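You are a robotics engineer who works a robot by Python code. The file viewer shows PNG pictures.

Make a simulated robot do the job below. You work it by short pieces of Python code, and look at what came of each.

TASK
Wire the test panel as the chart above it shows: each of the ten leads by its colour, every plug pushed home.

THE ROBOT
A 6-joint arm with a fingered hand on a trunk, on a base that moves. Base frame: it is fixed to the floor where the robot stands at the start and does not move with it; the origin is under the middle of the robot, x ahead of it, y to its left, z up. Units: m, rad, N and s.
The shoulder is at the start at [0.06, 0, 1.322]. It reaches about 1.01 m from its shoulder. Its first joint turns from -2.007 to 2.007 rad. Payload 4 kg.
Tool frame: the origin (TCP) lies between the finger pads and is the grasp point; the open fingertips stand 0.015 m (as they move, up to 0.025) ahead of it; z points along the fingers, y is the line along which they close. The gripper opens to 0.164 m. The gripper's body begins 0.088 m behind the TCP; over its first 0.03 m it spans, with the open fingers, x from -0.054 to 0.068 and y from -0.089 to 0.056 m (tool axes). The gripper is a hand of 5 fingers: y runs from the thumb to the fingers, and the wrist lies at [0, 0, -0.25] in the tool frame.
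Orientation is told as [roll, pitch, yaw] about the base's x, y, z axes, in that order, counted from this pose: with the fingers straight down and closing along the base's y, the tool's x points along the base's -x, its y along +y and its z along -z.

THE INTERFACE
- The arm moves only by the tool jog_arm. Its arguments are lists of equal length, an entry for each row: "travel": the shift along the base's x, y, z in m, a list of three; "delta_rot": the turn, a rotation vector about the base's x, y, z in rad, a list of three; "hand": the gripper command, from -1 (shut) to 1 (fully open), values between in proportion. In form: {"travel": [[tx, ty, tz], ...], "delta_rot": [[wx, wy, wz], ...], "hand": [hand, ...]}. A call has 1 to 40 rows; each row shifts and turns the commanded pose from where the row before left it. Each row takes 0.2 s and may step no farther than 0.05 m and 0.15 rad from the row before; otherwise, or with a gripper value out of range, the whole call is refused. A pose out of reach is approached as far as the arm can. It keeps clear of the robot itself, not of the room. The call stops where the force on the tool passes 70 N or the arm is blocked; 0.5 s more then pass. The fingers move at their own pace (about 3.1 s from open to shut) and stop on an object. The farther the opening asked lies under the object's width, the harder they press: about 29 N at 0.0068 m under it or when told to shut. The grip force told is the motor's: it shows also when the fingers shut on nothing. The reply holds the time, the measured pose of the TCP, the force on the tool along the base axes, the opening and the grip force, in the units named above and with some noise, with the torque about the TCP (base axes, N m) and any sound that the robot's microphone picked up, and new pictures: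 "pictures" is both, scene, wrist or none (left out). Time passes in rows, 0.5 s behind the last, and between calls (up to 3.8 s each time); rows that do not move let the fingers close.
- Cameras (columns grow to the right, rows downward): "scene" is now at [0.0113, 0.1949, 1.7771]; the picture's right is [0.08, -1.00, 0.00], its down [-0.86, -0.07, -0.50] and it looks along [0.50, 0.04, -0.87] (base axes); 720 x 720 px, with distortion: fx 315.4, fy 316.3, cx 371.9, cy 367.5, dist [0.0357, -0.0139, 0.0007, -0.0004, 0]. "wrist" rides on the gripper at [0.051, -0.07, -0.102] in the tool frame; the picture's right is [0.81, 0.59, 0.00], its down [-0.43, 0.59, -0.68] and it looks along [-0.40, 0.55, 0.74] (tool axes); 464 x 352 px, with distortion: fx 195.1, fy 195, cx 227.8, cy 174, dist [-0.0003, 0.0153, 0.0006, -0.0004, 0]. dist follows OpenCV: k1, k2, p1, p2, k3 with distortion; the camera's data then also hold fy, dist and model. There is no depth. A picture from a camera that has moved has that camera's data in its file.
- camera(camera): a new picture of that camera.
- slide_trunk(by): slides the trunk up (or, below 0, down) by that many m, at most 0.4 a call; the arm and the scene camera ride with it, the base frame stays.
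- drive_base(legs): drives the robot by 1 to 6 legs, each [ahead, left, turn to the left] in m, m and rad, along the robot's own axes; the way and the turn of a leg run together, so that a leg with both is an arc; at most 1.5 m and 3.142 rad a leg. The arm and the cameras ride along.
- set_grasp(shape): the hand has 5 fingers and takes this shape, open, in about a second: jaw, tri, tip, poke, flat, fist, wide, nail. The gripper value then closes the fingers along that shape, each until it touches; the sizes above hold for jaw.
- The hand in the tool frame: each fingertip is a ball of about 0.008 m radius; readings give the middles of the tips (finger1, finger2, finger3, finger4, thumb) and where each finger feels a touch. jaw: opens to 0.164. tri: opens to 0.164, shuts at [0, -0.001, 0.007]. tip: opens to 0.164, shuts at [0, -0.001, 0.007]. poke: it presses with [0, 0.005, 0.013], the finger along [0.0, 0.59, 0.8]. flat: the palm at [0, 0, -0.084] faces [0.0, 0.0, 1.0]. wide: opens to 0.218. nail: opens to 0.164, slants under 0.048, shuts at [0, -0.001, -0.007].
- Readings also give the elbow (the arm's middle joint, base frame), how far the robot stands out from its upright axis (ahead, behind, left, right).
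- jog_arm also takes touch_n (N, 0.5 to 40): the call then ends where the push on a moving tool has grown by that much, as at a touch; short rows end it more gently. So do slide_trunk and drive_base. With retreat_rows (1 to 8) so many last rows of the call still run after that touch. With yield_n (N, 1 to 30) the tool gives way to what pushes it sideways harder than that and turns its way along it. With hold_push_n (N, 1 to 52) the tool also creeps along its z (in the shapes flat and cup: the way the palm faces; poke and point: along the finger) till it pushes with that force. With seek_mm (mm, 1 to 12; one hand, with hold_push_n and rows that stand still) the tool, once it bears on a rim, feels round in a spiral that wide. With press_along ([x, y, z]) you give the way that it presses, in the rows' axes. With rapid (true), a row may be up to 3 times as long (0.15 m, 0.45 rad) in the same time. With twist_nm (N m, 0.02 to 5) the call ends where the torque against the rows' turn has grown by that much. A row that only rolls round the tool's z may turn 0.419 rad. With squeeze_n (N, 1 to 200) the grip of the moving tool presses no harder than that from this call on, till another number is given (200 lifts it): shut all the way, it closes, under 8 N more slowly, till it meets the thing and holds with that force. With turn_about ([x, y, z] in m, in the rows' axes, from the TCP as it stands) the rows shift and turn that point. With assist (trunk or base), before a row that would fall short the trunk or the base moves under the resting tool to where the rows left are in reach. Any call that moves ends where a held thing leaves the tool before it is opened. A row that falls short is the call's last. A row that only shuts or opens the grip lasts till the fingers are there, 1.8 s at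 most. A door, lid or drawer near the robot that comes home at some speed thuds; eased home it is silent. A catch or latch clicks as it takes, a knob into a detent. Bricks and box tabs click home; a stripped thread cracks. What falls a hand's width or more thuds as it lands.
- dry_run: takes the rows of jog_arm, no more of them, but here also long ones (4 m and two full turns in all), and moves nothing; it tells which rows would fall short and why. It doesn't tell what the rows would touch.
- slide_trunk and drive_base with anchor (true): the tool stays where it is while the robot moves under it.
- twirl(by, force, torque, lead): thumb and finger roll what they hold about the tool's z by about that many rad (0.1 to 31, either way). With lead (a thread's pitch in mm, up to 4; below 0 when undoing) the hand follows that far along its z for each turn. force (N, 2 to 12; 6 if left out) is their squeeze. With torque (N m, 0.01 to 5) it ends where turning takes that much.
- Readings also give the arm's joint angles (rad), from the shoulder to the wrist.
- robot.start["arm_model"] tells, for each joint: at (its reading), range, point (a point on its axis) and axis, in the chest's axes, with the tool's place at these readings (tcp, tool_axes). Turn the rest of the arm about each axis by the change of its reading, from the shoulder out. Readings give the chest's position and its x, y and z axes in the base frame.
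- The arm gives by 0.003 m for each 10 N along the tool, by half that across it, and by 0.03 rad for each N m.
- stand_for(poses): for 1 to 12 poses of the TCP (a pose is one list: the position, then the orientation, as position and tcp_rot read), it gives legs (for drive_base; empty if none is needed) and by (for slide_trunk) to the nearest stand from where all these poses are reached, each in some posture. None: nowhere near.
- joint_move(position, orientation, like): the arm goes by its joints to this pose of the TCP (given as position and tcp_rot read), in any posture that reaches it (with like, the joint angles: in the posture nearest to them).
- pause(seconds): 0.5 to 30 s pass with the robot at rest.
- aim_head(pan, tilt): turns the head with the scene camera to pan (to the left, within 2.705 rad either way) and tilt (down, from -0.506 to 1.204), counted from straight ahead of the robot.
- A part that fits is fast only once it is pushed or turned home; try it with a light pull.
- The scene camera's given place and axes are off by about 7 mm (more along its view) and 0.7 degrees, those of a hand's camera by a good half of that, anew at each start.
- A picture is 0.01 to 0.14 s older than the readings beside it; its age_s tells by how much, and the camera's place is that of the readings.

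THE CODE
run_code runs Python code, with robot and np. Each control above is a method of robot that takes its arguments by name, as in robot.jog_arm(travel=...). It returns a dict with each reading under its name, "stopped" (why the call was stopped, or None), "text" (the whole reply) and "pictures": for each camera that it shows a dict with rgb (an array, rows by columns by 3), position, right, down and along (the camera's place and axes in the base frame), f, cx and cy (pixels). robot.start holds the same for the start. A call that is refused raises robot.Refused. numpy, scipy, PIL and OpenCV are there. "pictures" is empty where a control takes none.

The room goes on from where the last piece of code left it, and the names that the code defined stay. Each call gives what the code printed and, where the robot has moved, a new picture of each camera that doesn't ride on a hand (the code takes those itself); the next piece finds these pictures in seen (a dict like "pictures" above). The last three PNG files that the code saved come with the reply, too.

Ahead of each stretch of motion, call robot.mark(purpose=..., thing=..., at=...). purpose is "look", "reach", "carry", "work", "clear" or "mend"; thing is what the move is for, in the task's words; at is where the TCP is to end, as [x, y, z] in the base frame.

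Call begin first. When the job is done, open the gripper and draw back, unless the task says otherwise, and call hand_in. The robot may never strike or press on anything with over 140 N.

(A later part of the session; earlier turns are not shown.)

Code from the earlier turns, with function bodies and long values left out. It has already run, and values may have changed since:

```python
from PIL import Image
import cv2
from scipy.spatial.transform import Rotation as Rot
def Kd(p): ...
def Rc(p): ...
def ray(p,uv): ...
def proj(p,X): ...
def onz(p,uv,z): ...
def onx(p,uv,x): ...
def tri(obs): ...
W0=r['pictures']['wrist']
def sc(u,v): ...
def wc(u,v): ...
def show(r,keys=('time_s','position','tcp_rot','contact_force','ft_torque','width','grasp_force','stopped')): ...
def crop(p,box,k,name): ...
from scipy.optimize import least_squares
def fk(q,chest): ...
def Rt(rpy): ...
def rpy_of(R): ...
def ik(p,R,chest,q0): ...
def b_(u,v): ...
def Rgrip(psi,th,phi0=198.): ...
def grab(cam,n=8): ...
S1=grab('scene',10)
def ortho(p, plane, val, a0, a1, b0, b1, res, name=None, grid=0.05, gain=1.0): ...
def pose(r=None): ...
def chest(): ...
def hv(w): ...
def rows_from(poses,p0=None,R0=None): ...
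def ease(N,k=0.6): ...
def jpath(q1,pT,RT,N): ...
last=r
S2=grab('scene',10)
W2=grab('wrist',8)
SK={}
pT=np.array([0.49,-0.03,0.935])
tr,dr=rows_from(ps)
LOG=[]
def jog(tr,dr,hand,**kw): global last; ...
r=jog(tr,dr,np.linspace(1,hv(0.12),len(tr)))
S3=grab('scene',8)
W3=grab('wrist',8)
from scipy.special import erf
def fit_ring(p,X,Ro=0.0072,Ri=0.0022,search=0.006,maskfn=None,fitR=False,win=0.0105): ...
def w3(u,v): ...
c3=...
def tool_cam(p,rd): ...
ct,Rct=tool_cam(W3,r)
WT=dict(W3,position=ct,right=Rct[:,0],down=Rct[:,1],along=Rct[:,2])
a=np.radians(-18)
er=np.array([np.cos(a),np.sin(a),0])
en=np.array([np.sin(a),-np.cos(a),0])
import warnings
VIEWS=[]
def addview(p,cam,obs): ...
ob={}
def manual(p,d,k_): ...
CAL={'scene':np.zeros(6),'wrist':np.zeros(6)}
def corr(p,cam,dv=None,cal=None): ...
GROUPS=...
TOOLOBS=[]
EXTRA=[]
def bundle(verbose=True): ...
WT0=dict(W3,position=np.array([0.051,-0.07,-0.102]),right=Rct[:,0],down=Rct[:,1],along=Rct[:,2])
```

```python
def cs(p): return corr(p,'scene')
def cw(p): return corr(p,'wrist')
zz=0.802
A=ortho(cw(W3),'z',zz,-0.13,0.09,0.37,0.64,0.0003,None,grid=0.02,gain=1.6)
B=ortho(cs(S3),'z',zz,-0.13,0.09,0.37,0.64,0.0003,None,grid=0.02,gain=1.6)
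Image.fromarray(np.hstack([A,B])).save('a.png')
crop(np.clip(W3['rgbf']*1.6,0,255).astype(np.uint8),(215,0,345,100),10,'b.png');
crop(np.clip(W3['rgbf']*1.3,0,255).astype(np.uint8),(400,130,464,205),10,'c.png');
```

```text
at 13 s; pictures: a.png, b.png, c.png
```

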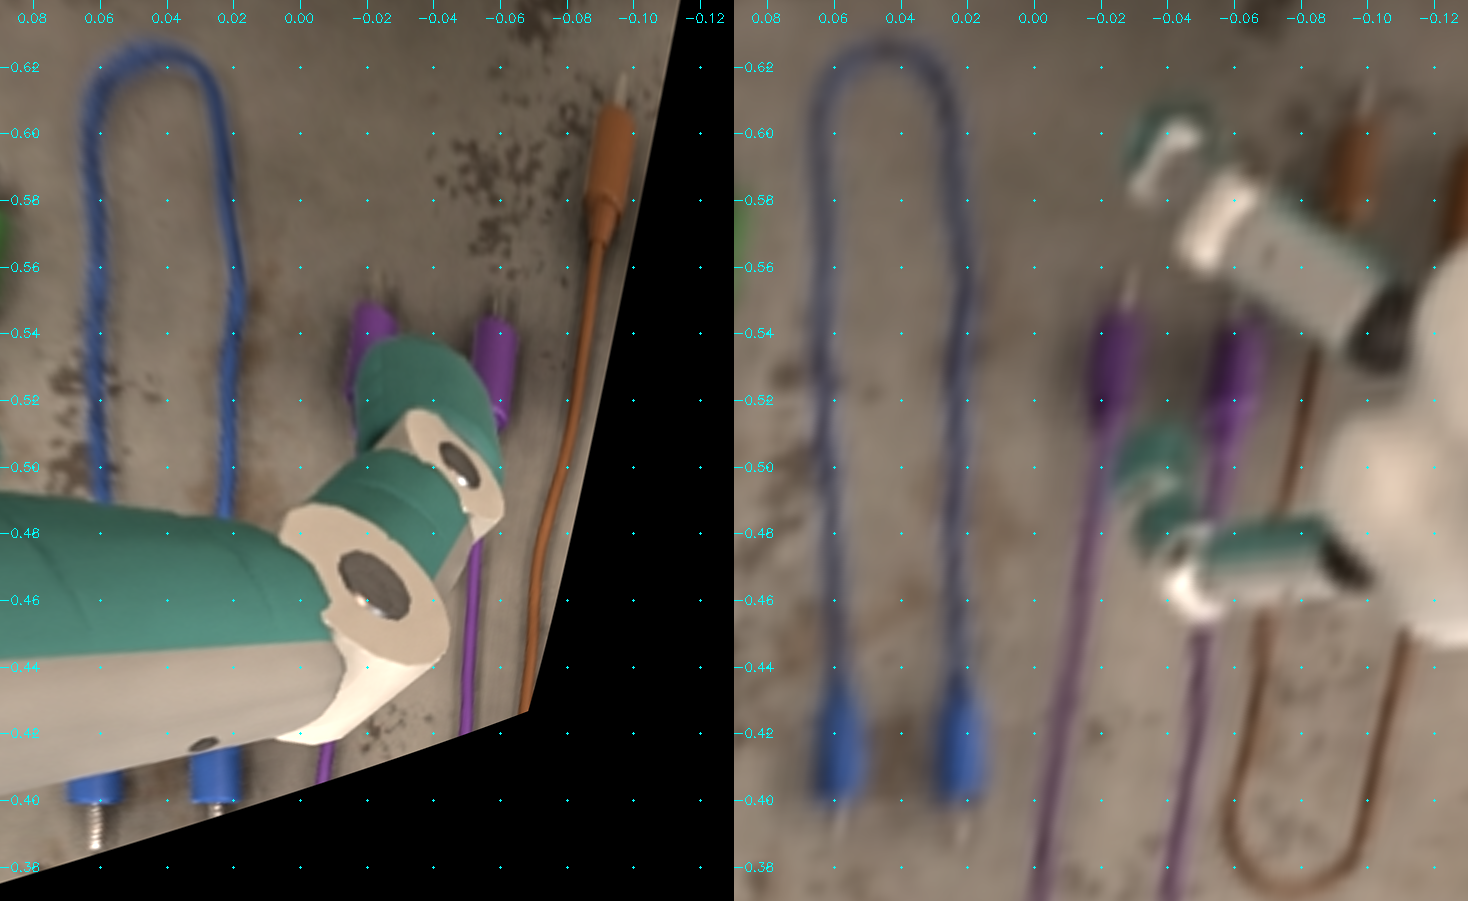

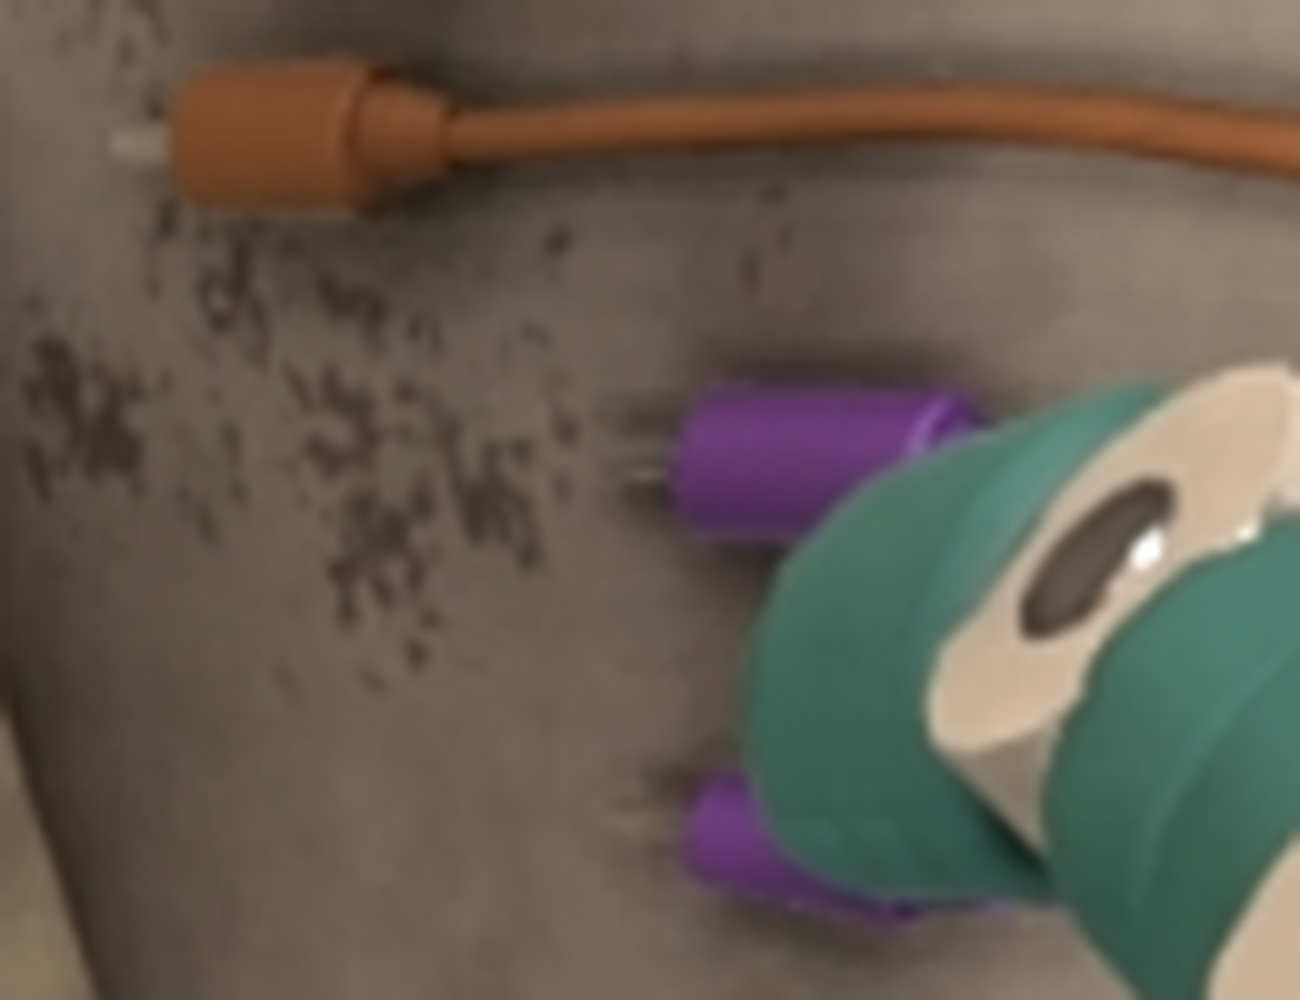

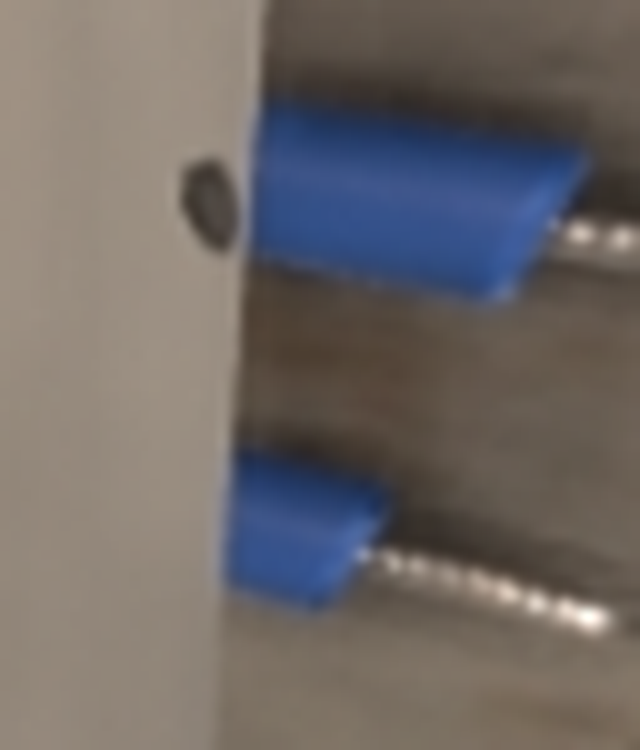

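```python
C36,S36=np.cos(np.radians(36)),np.sin(np.radians(36))
E_T=np.array([np.cos(np.radians(198)),np.sin(np.radians(198)),0]);Z_T=np.array([0,0,1.]);L_T=np.cross(E_T,Z_T)
def pinch_t(r): return -C36*r*E_T+0.007*Z_T
def tcp_for(pinch,R,r): return np.array(pinch)-R@pinch_t(r)
def slerp(R0,R1,t): return Rot.from_rotvec(t*Rot.from_matrix(R1@R0.T).as_rotvec()).as_matrix()@R0
def line(pT,RT,N=None,step=0.025,rstep=0.08,p0=None,R0=None):
    if p0 is None: p0,R0=pose()
    if N is None: N=int(max(2,np.ceil(1.3*max(np.linalg.norm(pT-p0)/step,np.linalg.norm(Rot.from_matrix(RT@R0.T).as_rotvec())/rstep))))
    return [(p0+(pT-p0)*t,slerp(R0,RT,t)) for t in ease(N)]
def go(ps,w,**kw):
    tr,dr=rows_from(ps)
    h=[hv(w)]*len(tr) if np.isscalar(w) else [hv(x) for x in w]
    return jog(tr,dr,h,**kw)
RT=Rgrip(-8,45);print(RT@L_T,RT@E_T)
pin0=np.array([0.5247,-0.0216,0.805])
pT=tcp_for(pin0+[-0.005,0,0.03],RT,0.034)
robot.mark(purpose='reach',thing='purple lead, first plug',at=pT.tolist())
r=go(line(pT,RT,N=8),0.052);print(r['text'])
S4=grab('scene',8);W4=grab('wrist',8);W4['rd']=r
crop(np.clip(W4['rgbf']*1.3,0,255).astype(np.uint8),(0,0,464,352),3,'w.png');crop(S4,(490,330,610,450),8,'a.png');
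```

```text
[ 0.1392  0.9903 -0.    ] [ 0.7002 -0.0984  0.7071]
time_s: 15.6
position: [0.5345, -0.0258, 0.8592]
tcp_rot: [-0.303, -0.742, 0.294]
contact_force: [-0.2, 0.6, -0.1]
ft_torque: [0.0, 0.0, 0.0]
width: 0.0507
grasp_force: 0.0
shape: jaw
fingertips: [[0.0299, -0.0101, 0.0058], [0.0174, 0.0258, 0.0061], [-0.0187, 0.0258, 0.0058], [-0.0286, -0.0098, 0.0065], [-0.0009, -0.0332, 0.0053]]
joint angles: [0.749, 1.129, 0.0, 1.937, -0.656, -0.731, -1.82]
elbow: [0.3079, 0.0473, 1.4384]
joints allow a turn about the tool's z of: [4.712, -1.047]
trunk travel left (down, up): [-0.85, 0.14]
robot x, y, heading: [0.0021, 0.2744, 0.004]
stands out: [0.574, 0.308, 0.308, 0.395]
chest position: [0.0015, 0.2736, 1.322]
chest axes: [[1.0, 0.0014, -0.0014], [-0.0014, 1.0, 0.0006], [0.0014, -0.0006, 1.0]]
head pan, tilt: [0.077, 1.045]
at 16 s; pictures: scene, w.png, a.png
```

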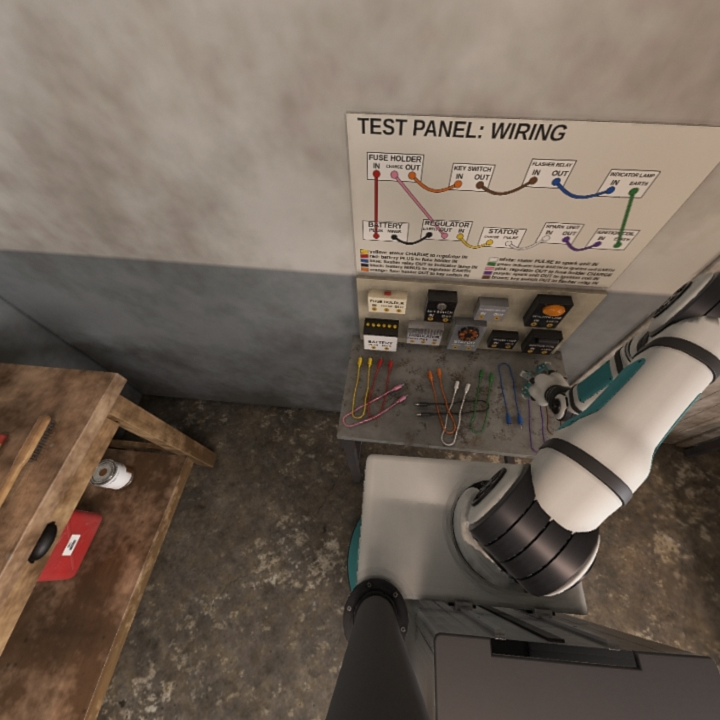

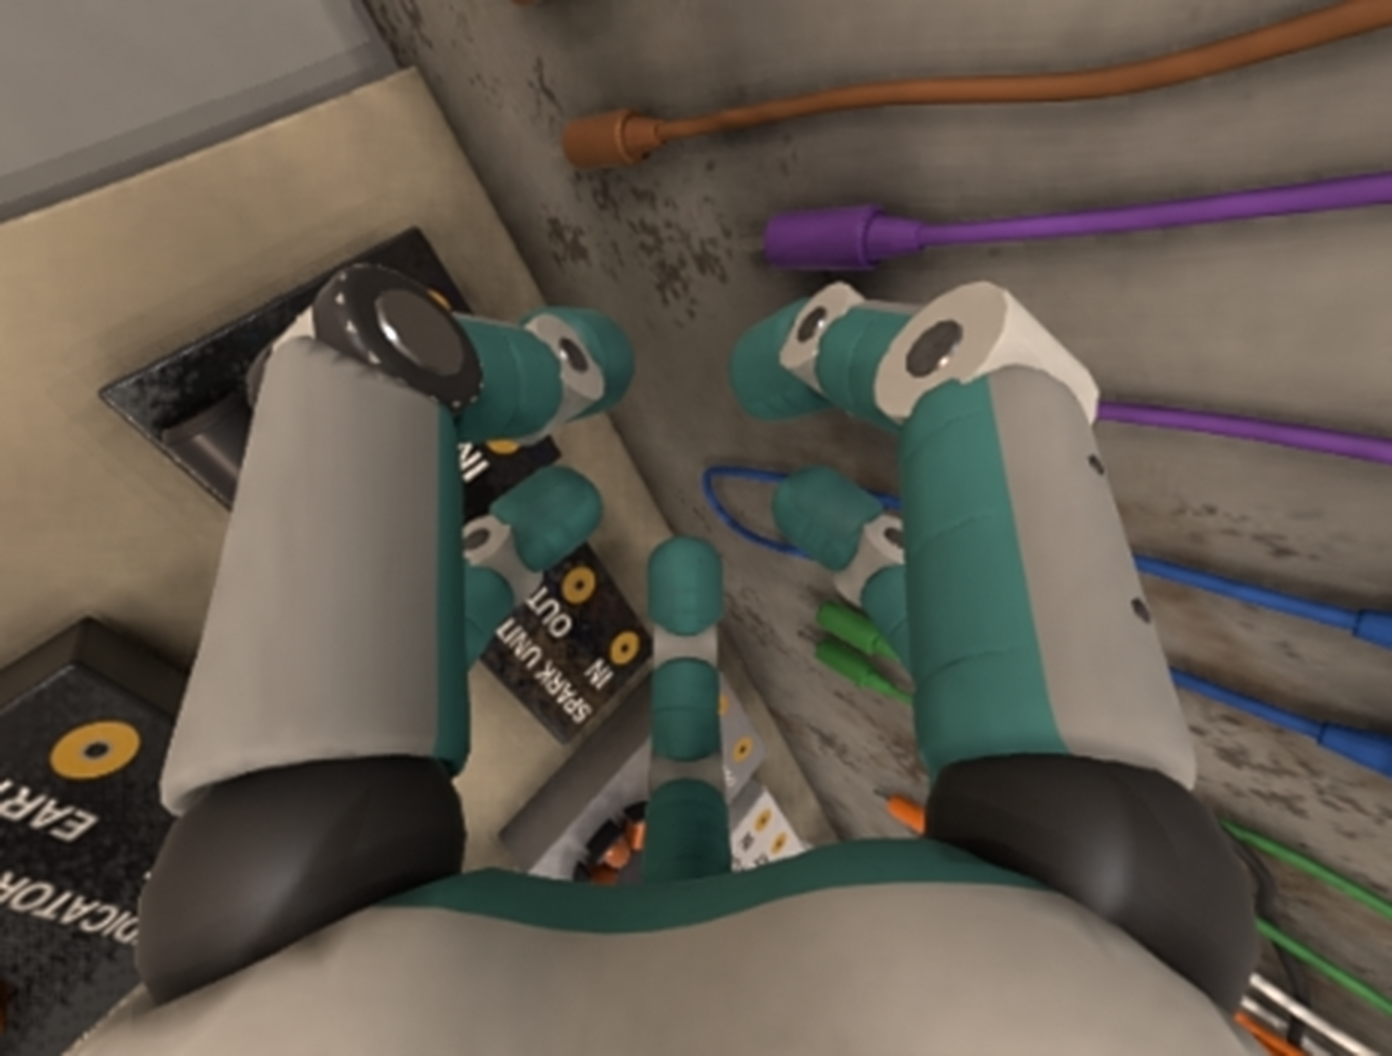

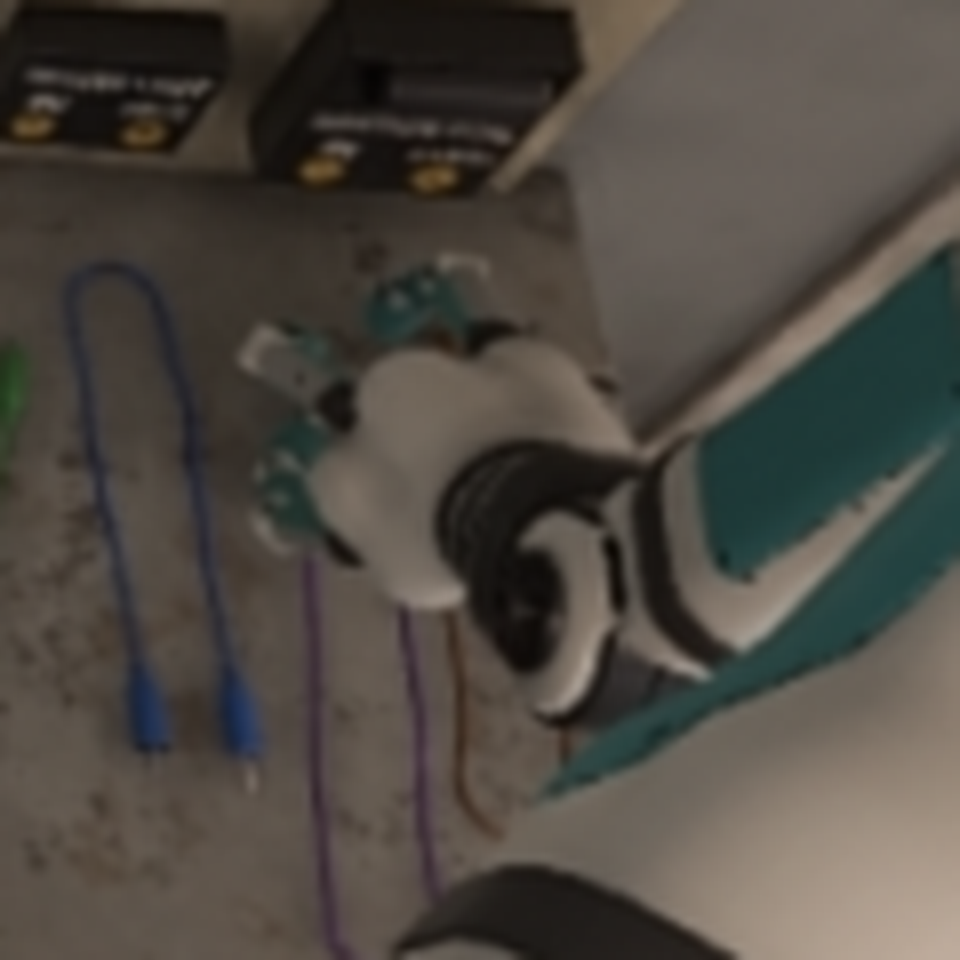

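```python
WT=cw(WT0);ct=WT['position']
for n,uv in [('pip',w3(935,348)),('dip',w3(812,325))]:
    v=ray(WT,uv)
    for off in(0.007,0.008,0.009):
        t=(off-ct@en)/(v@en);X=ct+t*v;print(n,off,round(X@er,4),round(X[2],4))
# plug model fit on colour edges
from scipy.ndimage import map_coordinates
PR,PL,PIN=0.0065,0.026,0.015
def basis(f):
    a=np.cross(f,[0,0,1.]);a/=np.linalg.norm(a);return a,np.cross(a,f)
def fdir(psi,pit=0): 
    psi,pit=np.radians([psi,pit]);return np.array([np.cos(psi)*np.cos(pit),np.sin(psi)*np.cos(pit),np.sin(pit)])
AN=np.linspace(0,2*np.pi,40,endpoint=False)
def circ(c,f,r):
    a,b=basis(f);return c+r*(np.cos(AN)[:,None]*a+np.sin(AN)[:,None]*b)
def plug_parts(F,f):
    return [np.vstack([circ(F,f,PR),circ(F-PL*f,f,PR)]),np.vstack([circ(F-PL*f,f,0.0045),circ(F-(PL+0.012)*f,f,0.0032)]),np.vstack([circ(F,f,0.002),circ(F+(PIN-0.001)*f,f,0.002),circ(F+PIN*f,f,0.001)])]
def overlay(p,center,half,k,plugs=(),rings=(),pts=(),gain=1.3,name=None):
    c=np.round(center).astype(int);hx,hy=(half,half) if np.isscalar(half) else half
    box=(c[0]-hx,c[1]-hy,c[0]+hx,c[1]+hy)
    im=np.array(Image.fromarray(np.clip(p.get('rgbf',p['rgb'])*gain,0,255).astype(np.uint8)).crop(box).resize((2*hx*k,2*hy*k),Image.BICUBIC))
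    T=lambda uv:(((np.array(uv)-box[:2]+.5)*k-.5)*16).astype(np.int32)
    for F,f in plugs:
        for P_ in plug_parts(np.array(F),np.array(f)): cv2.polylines(im,[cv2.convexHull(T(proj(p,P_)))],True,(0,255,255),1,cv2.LINE_AA,4)
    for X in rings:
        for rr in(0.008,0.002): cv2.polylines(im,[T(proj(p,circ(np.array(X),np.array([1.,0,0]),rr)))],True,(255,0,255),1,cv2.LINE_AA,4)
    for X in pts: cv2.drawMarker(im,tuple((T(proj(p,X))//16).tolist()),(255,255,0),0,10,1)
    if name: Image.fromarray(im).save(name)
    return im
FB=np.array([0.5415,-0.0605,0.8035]);fB=fdir(-7);FA=np.array([0.5455,-0.0245,0.8035]);fA=fdir(-8);FC=np.array([0.6035,-0.096,0.8035]);fC=fdir(-11)
pl=[(FA,fA),(FB,fB),(FC,fC)]
A=overlay(cw(W3),(275,50),(70,50),8,pl);B=overlay(cw(W4),(250,80),(70,50),8,pl)
Image.fromarray(A).save('a.png');Image.fromarray(B).save('b.png')
overlay(cw(W4),(32,250),24,16,rings=[SK['lampE']],name='c.png');
```

```text
pip 0.007 0.0621 -0.0348
pip 0.008 0.0623 -0.0363
pip 0.009 0.0625 -0.0379
dip 0.007 0.0479 -0.0019
dip 0.008 0.0484 -0.0041
dip 0.009 0.0489 -0.0064
at 16 s; pictures: a.png, b.png, c.png
```

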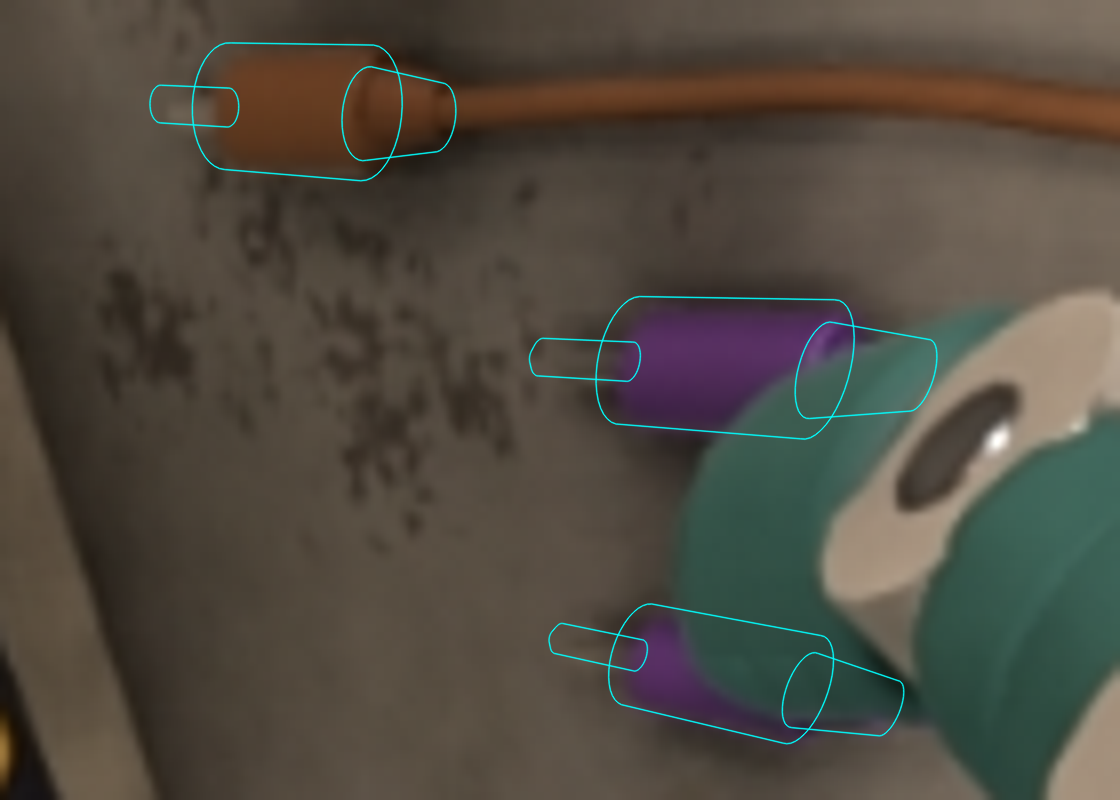

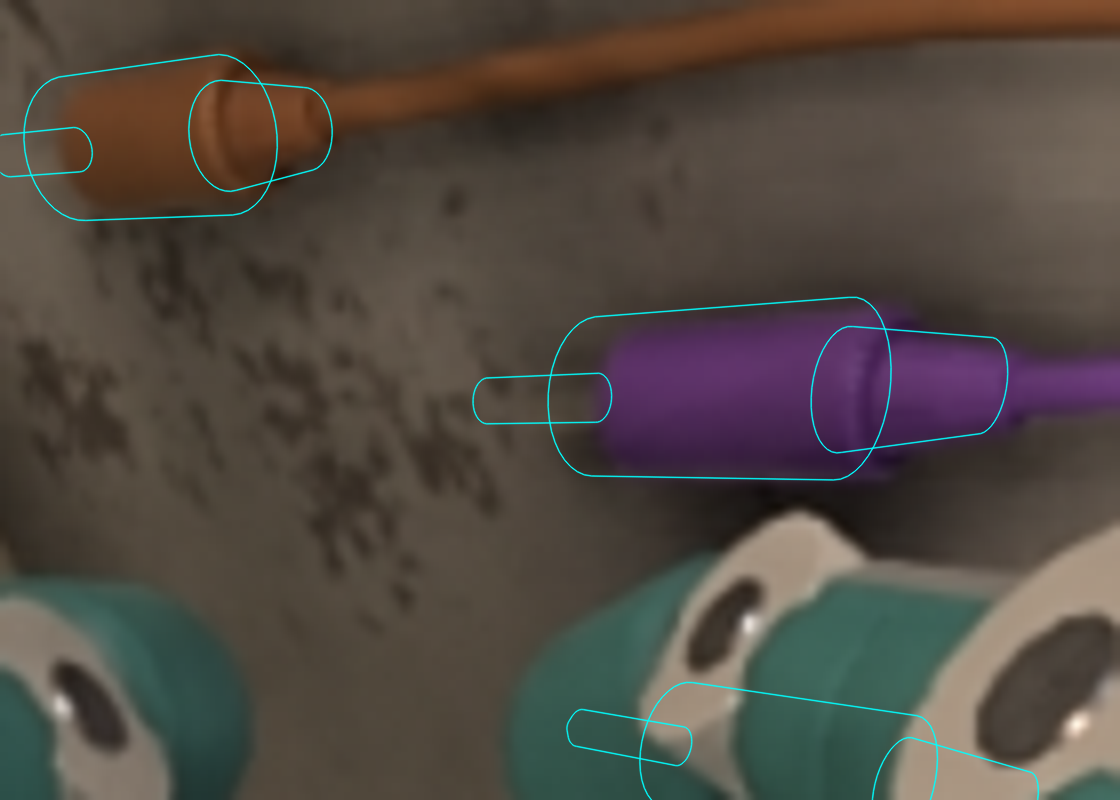

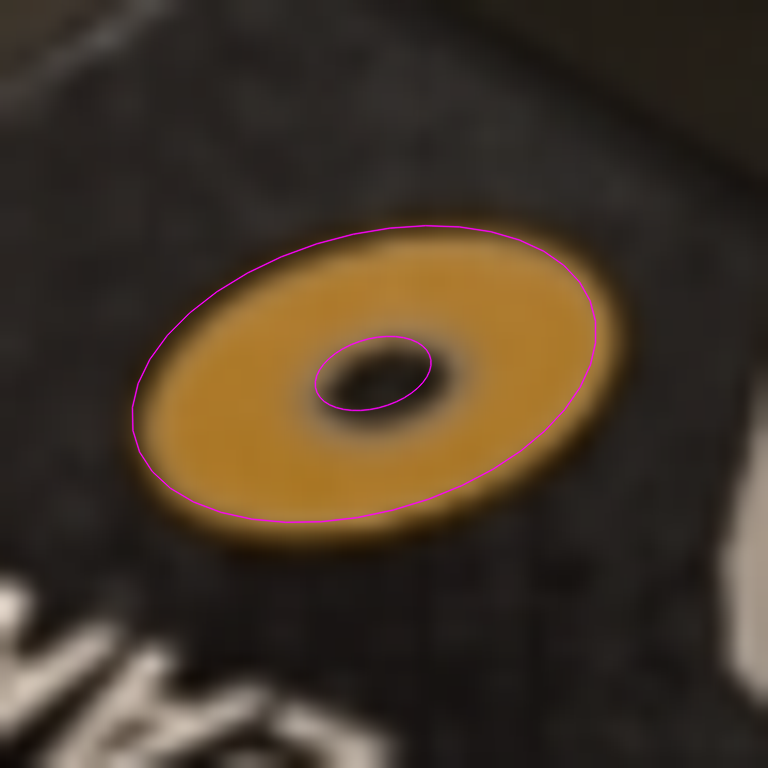

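```python
_r=[0.008,0.032,0.069,0.09]
def finger_chain(tip):
    tip=np.array(tip);r_=np.hypot(*tip[:2]);u=np.r_[tip[:2]/r_,0]
    dip=np.interp(r_,_r,[0.025,0.048,0.0777,0.0885])*u+np.interp(r_,_r,[-0.002,-0.004,-0.0085,-0.0095])*Z_T
    pip=np.interp(r_,_r,[0.048,0.062,0.077,0.0767])*u+np.interp(r_,_r,[-0.029,-0.036,-0.043,-0.042])*Z_T
    return [tip,dip,pip,0.045*u-0.088*Z_T]
FANG=np.radians([-18,54,126,198,270])
def hand_spheres(rd):
    P,R=pose(rd);out=[]
    for tip,a in zip(rd['fingertips'],FANG):
        tip=np.array(tip);u=np.array([np.cos(a),np.sin(a),0]);r_=max(tip@u,0.004)
        ch=finger_chain(r_*u+tip[2]*Z_T);ch[0]=tip
        for i,(r0,r1) in enumerate([(0.008,0.0092),(0.0092,0.0112),(0.0112,0.0115)]):
            for t in np.linspace(0,1,10): out.append(np.r_[P+R@(ch[i]+(ch[i+1]-ch[i])*t),r0+(r1-r0)*t])
    return np.array(out)
def occluded(p,X,margin=0.0008):
    if 'rd' not in p: return np.zeros(len(X),bool)
    H=hand_spheres(p['rd']);o=p['position'];d=X-o;L=np.linalg.norm(d,axis=1);d=d/L[:,None]
    h=H[:,:3]-o;t=d@h.T;perp=np.sqrt(np.maximum((h*h).sum(1)[None]-t*t,0))
    return ((perp<H[None,:,3]+margin)&(t<L[:,None]+0.002)).any(1)
def sil(p,F,f,R_,L_,relief=True):
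    """3D outline points of the body with 3D outward helper points"""
    o=p['position'];v=(F-L_/2*f)-o;vp=v-(v@f)*f;D=np.linalg.norm(vp);vp/=D;n=np.cross(f,vp)
    sb=R_/D;cb=np.sqrt(1-sb*sb);pts=[];outs=[]
    for sg in(1,-1):
        nn=sg*cb*n-sb*vp
        for t in np.linspace(0.12,0.88,10): pts.append(F-t*L_*f+R_*nn);outs.append(nn)
    front_vis=(o-F)@f>0
    for a in np.linspace(-1.05,1.05,9):
        nn=np.sin(a)*n+np.cos(a)*vp*(-1 if front_vis else 1)*(1)
        # front rim that lies on the outline
        nn=np.sin(a)*n+np.cos(a)*vp*(1 if front_vis else -1)
        pts.append(F+(R_-0.0003)*nn);outs.append(f*np.cos(a)+n*np.sin(a)*0.8)
    rear_vis=(o-(F-L_*f))@f<0
    for a in (-1.1,-0.95,0.95,1.1):
        nn=np.sin(a)*n+np.cos(a)*vp*(1 if rear_vis else -1)
        pts.append(F-L_*f+(R_-0.0003)*nn);outs.append(-f*np.cos(a)+n*np.sin(a)*0.8)
    if relief:
        for sg in(1,-1):
            for t in(0.5,0.65,0.8):
                pts.append(F-(L_+0.012*t)*f+sg*n*(RL0+(RL1-RL0)*t));outs.append(sg*n)
    return np.array(pts),np.array(outs)
RL0,RL1=0.0044,0.0031
def featmap(p,col):
    I=p.get('rgbf',p['rgb']).astype(float)
    if col=='white': return I.min(2)/100
    if col=='black': return -np.log(I.max(2)+8)
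    R_,G_,B_=I[...,0],I[...,1],I[...,2];S_=I.sum(2)+30
    return {'purple':(R_+1.3*B_-2.2*G_),'blue':(2*B_-R_-G_),'green':(2*G_-R_*0.9-1.1*B_),'red':(2*R_-1.6*G_-0.6*B_),'pink':(1.6*R_-2*G_+0.5*B_),'orange':(1.5*R_-0.3*G_-1.5*B_),'brown':(1.6*R_-0.8*G_-1.2*B_),'yellow':(R_+G_-2.3*B_)}[col]/np.sqrt(S_*250)
def edges(p,fm,F,f,R_,L_,rng):
    X,O=sil(p,F,f,R_,L_);uv=proj(p,X)
    # outline normal in the picture
    nrm=proj(p,X+O*0.0005)-uv;ax=proj(p,F)-proj(p,F-L_*f);ax/=np.linalg.norm(ax);side=np.abs(O@f)<1e-6
    pn=np.array([-ax[1],ax[0]]);nrm[side]=np.sign(nrm[side]@pn)[:,None]*pn
    nrm/=np.linalg.norm(nrm,axis=1)[:,None]
    t=np.arange(-rng-1.5,rng+1.51,0.1);Q=uv[:,None]+t[None,:,None]*nrm[:,None]
    V=map_coordinates(fm,[Q[...,1],Q[...,0]],order=1,mode='nearest')
    from scipy.ndimage import gaussian_filter1d
    G=-gaussian_filter1d(V,7,axis=1,order=1,mode='nearest')*10;G[:,:15]=0;G[:,-15:]=0
    i=G.argmax(1);g=G.max(1);ok=(i>15)&(i<len(t)-16)&(uv[:,0]>2)&(uv[:,1]>2)&(uv[:,0]<fm.shape[1]-3)&(uv[:,1]<fm.shape[0]-3)&~occluded(p,X)
    if ok.any(): ok&=g>0.3*np.percentile(g[ok],80)
    return uv+t[i][:,None]*nrm,nrm,ok
def fit_plug(views,col,x0,build,prior,rngs=(5,3,2,1.5),sig=0.35):
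    """build(x)->(F,f,R,L); prior: sigmas"""
    x0=np.array(x0,float);x=x0.copy();prior=np.array(prior,float);fms=[featmap(p,col) for p in views]
    for rng in rngs:
        E=[edges(p,fm,*build(x),rng*(0.5 if p['f']>300 else 1)) for p,fm in zip(views,fms)]
        def f(z):
            xx=x0+z*prior;res=[z]
            for p,(q,n,ok) in zip(views,E): res.append((((proj(p,sil(p,*build(xx))[0])-q)*n).sum(1)/sig)[ok])
            return np.concatenate(res)
        o=least_squares(f,(x-x0)/prior,loss='cauchy',f_scale=1.5 if rng<3 else 4);x=x0+o.x*prior
    sd=np.sqrt(np.diag(np.linalg.inv(o.jac.T@o.jac)))*prior
    return x,sd,[int(e[2].sum()) for e in E],round(float(np.median(np.abs(o.fun[len(x):]))*sig),2) if len(o.fun)>len(x) else None
ob={}
for k,uv in dict(lampE=(96,750),spOUT=(578,584),spIN=(624,648),stCH=(743,748),regIN=(763,820),regOUT=(779,843)).items():
    o=fit_ring(W4,onx(W4,w3(*uv),SK[k][0]),Ro=0.008,Ri=0.002,search=0);ob[k]=(o[0],0.2 if k[:3]!='reg' else .4)
addview(W4,'wrist',ob)
TOOLOBS.append((WT0,np.array(r['fingertips'][2]),w3(685,573),0.8))
bundle(False)
bf=lambda x:(x[:3],fdir(x[3],x[4]),x[5],x[6])
for col,F,psi in(('purple',FB,-7),('brown',FC,-11)):
    print(col,fit_plug([cw(W3),cw(W4)],col,[F[0]-0.003,F[1],0.802,psi,0,0.006,0.025],bf,[.004,.004,.004,4,2,.001,.003]))
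```

```text
cal {'scene': array([ 0.0003,  0.0028,  0.0093,  0.0016, -0.0003,  0.0084]), 'wrist': array([-0.0007,  0.0008, -0.0009,  0.0047,  0.0018,  0.0007])} yaw -0.03325149210577225 cost 31.522039457090827 269
purple (array([ 0.5478, -0.0552,  0.7924, -6.8787, -0.4208,  0.0064,  0.028 ]), array([0.0013, 0.0004, 0.0014, 0.7981, 1.8013, 0.0001, 0.0005]), [26, 39], 0.1)
brown (array([ 0.6036, -0.094 ,  0.8003, -9.3966,  1.6903,  0.0058,  0.026 ]), array([0.0011, 0.0001, 0.0008, 0.682 , 2.6761, 0.0001, 0.0011]), [38, 39], 0.22)
at 16 s; pictures: none, as the robot has not moved
```

```python
PR=0.006
bf2=lambda x:(x[:3],fdir(x[3],0),x[4],x[5])
res={}
for n,col,F,psi in(('A','purple',FA,-8),('B','purple',FB,-7),('C','brown',FC,-11)):
    vs=[corr(V['p'],V['cam'],V['dv']) for V in VIEWS if V['p'] is W3 or V['p'] is W4 or V['p'] is S1 or V['p'] is S2 or V['p'] is W2]
    o=fit_plug(vs,col,[F[0]-0.002,F[1]+0.001,0.801,psi,0.006,0.026],bf2,[.004,.004,.004,4,.0005,.002]);print(n,o);res[n]=o[0]
pl=[(x[:3],fdir(x[3])) for x in res.values()]
A=overlay(cw(W3),(275,50),(70,50),8,pl);B=overlay(cw(W4),(250,80),(70,50),8,pl)
Image.fromarray(A).save('a.png');Image.fromarray(B).save('b.png')
overlay(cs(S2),proj(cs(S2),(0.56,-0.06,0.8)),30,14,pl,name='c.png');
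```

```text
A (array([ 0.5416, -0.0233,  0.8039, -6.9146,  0.0059,  0.0258]), array([0.0003, 0.0002, 0.0003, 0.7168, 0.0001, 0.0007]), [39, 39, 13, 39, 0], 0.1)
B (array([ 0.5371, -0.059 ,  0.8045, -6.664 ,  0.0058,  0.0254]), array([0.0002, 0.0001, 0.0002, 0.2947, 0.    , 0.0003]), [39, 39, 26, 39, 39], 0.19)
C (array([ 0.5981, -0.0942,  0.8043, -9.1079,  0.0057,  0.026 ]), array([0.0003, 0.0001, 0.0002, 0.2334, 0.    , 0.0005]), [39, 39, 38, 39, 38], 0.14)
at 16 s; pictures: a.png, b.png, c.png
```

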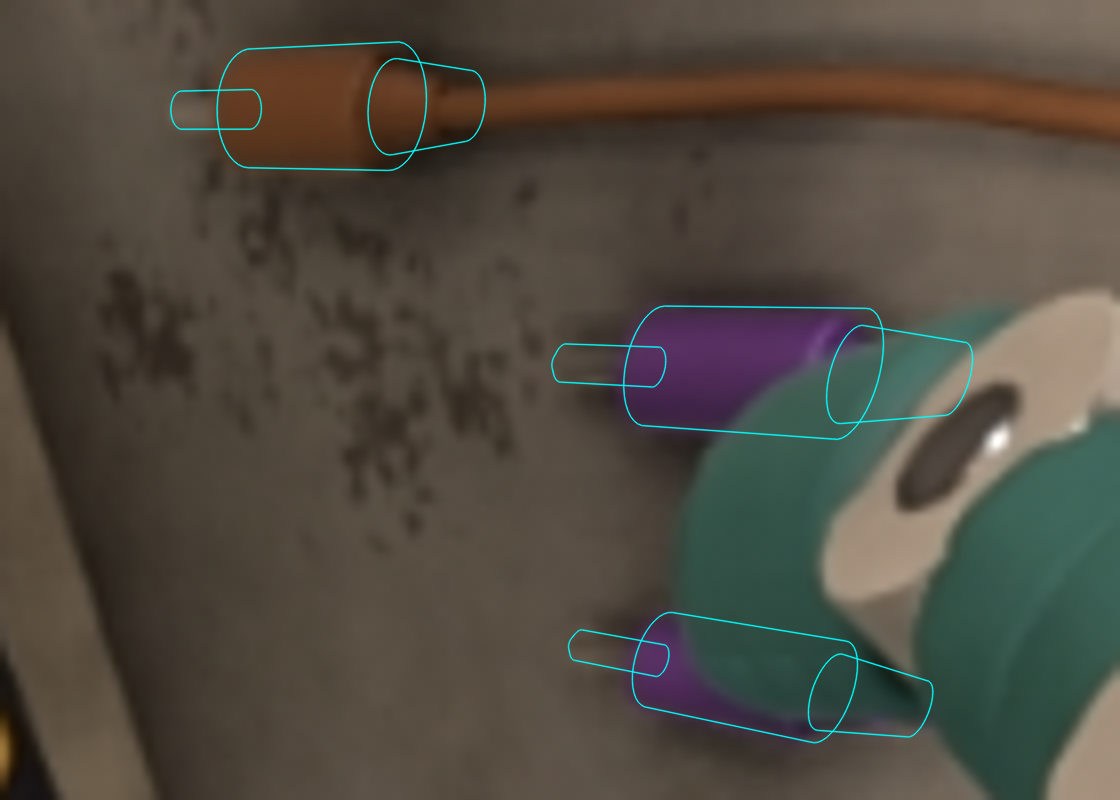

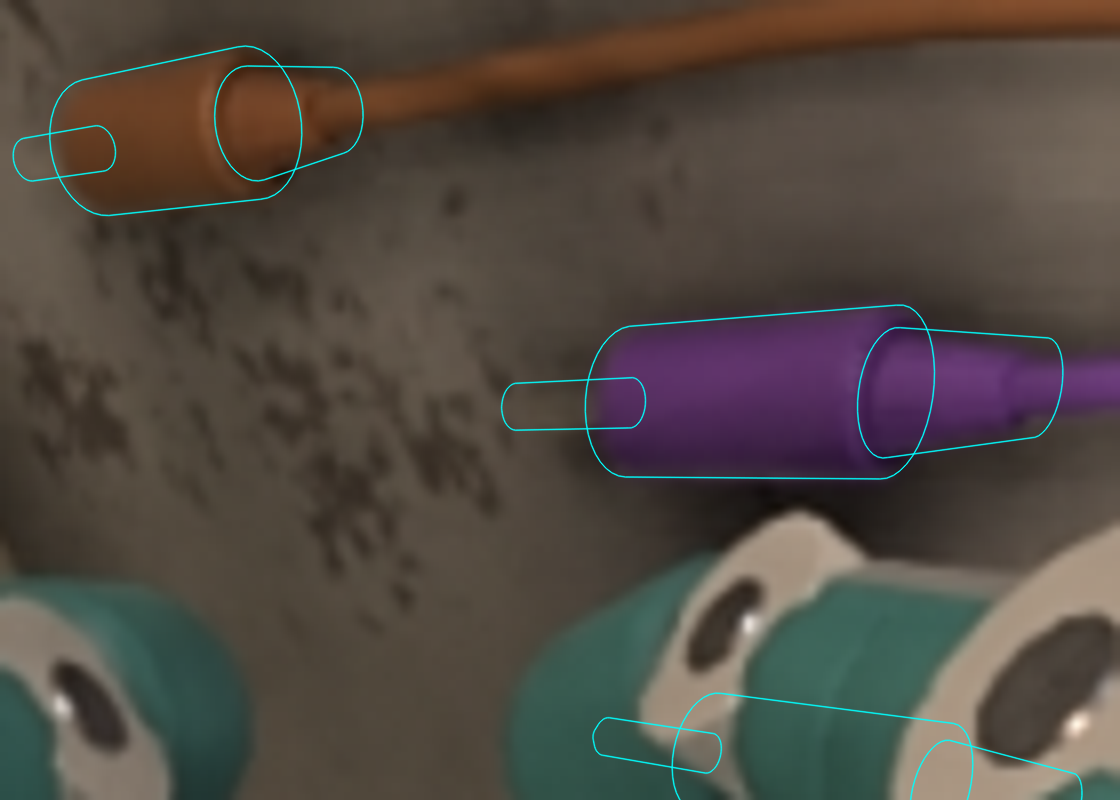

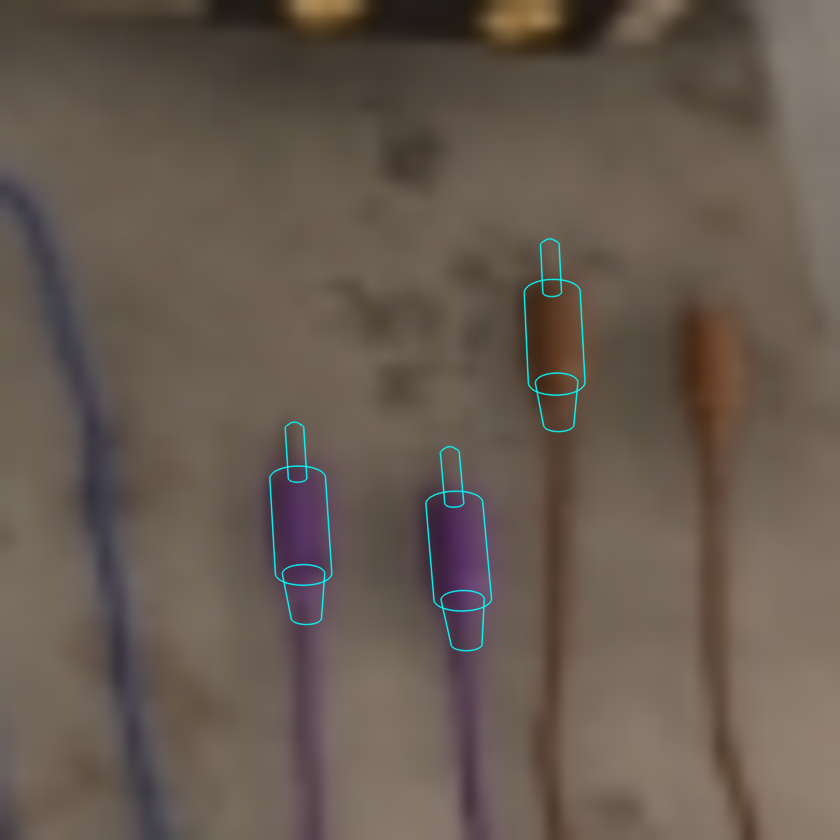

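```python
PR,PL,PIN=0.0058,0.025,0.015;RL0,RL1=0.0041,0.0026
def tips(rd=None):
    rd=rd or last;P,R=pose(rd);return P+np.array(rd['fingertips'])@R.T
def brief(r=None):
    r=r or last
    keys=['time_s','position','contact_force','ft_torque','width','grasp_force','stopped']
    print({k:r.get(k) for k in keys},{k:r[k] for k in r if k not in keys+['text','pictures','tcp_rot','shape','fingertips','joint angles','elbow','trunk travel left (down, up)','robot x, y, heading','stands out','chest position','chest axes','head pan, tilt',"joints allow a turn about the tool's z of"]})
    T=np.array(r['fingertips']);print(' r',np.round(np.hypot(T[:,0],T[:,1])*1e3,1),'z',T[:,2]*1e3)
F=res['A'][:3];f=fdir(-7);RT=Rgrip(-7,40)
pin0=F-0.0305*f;pin0[2]=0.807
pG=tcp_for(pin0,RT,0.0195);pG[2]=tcp_for(pin0,RT,0.026)[2];print(pG)
robot.mark(purpose='reach',thing='purple lead, first plug',at=pG.tolist())
ps=line(pG+[0,0,0.012],RT,N=3)+[(pG+[0,0,z],RT) for z in np.arange(0.009,-0.0061,-0.0015)]
r=go(ps,0.040,touch_n=2.5);brief();print(tips())
W5=grab('wrist',6);W5['rd']=r
overlay(cw(W5),(250,140),(110,80),6,pl,pts=tips(),name='a.png');
```

```text
[ 0.5188 -0.0205  0.8259]
{'time_s': 18.9, 'position': [0.5192, -0.0196, 0.827], 'contact_force': [0.4, 0.5, 1.6], 'ft_torque': [0.0, 0.0, 0.02], 'width': 0.0397, 'grasp_force': 0.1, 'stopped': "stopped in row 12: the force on the tool changed by as much as was asked; the commanded pose now lies on the row's line, as far along as the tool got"} {'touch': [[0.0332, -0.0065, 0.0126], [0.0227, 0.0249, 0.0111], None, None, None], 'stopped in row 12': "the force on the tool changed by as much as was asked; the commanded pose now lies on the row's line, as far along as the tool got"}
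 r [27.1 26.7 28.4 28.3 27.9] z [5.5 7.  7.3 6.9 6.7]
[[ 0.5042 -0.0343  0.809 ]
 [ 0.5093 -0.0023  0.8079]
 [ 0.5334  0.006   0.8266]
 [ 0.5451 -0.0234  0.8398]
 [ 0.5272 -0.0472  0.8277]]
at 19 s; pictures: scene, a.png
```

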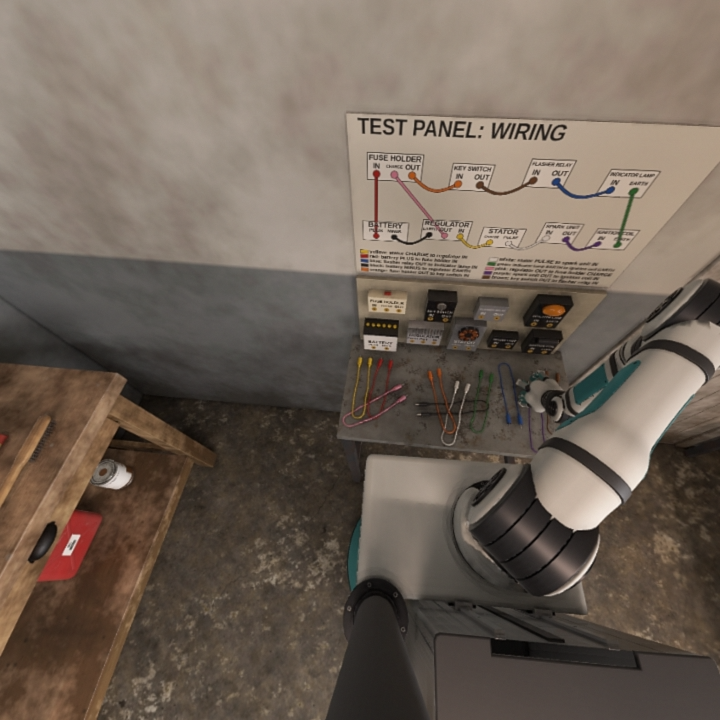

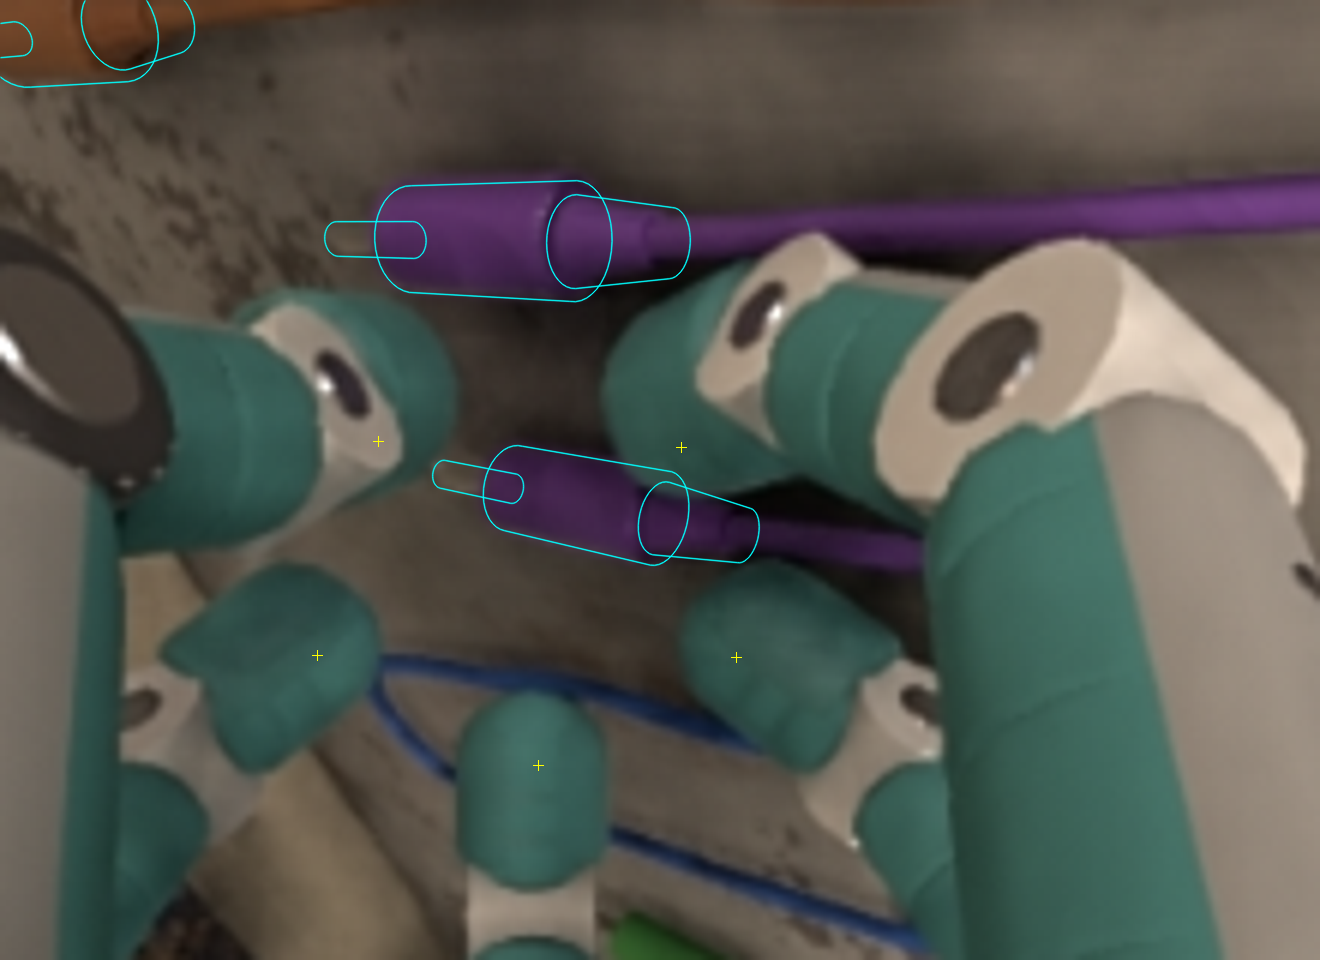

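```python
robot.mark(purpose='reach',thing='purple lead, first plug',at=(np.array(last['position'])-[0,0,0.003]).tolist())
Z=[0,0,0]
r=jog([[0,0,-0.0011],[0,0,-0.0011],[0,0,-0.0008],Z,Z,Z],[Z]*6,[hv(0.035),hv(0.030),hv(0.025),-1,-1,-1],squeeze_n=15);brief();print(tips())
W6=grab('wrist',6);W6['rd']=r
overlay(cw(W6),(250,140),(110,80),6,pl,pts=tips(),name='a.png');
```

```text
{'time_s': 22.2, 'position': [0.5188, -0.0214, 0.824], 'contact_force': [0.9, 0.7, 0.4], 'ft_torque': [0.0, -0.01, 0.0], 'width': 0.0017, 'grasp_force': 14.6, 'stopped': None} {'mean force': [0.2, -0.17, -0.1], 'touch': [[0.0078, -0.0041, 0.011], None, None, None, None]}
 r [10.8 12.   7.7  7.4  8.2] z [5.2 6.1 8.8 9.1 6.1]
[[ 0.5153 -0.0285  0.815 ]
 [ 0.5161 -0.014   0.8131]
 [ 0.5264 -0.0146  0.8182]
 [ 0.5301 -0.0233  0.8217]
 [ 0.5236 -0.0299  0.8209]]
at 22 s; pictures: scene, a.png
```

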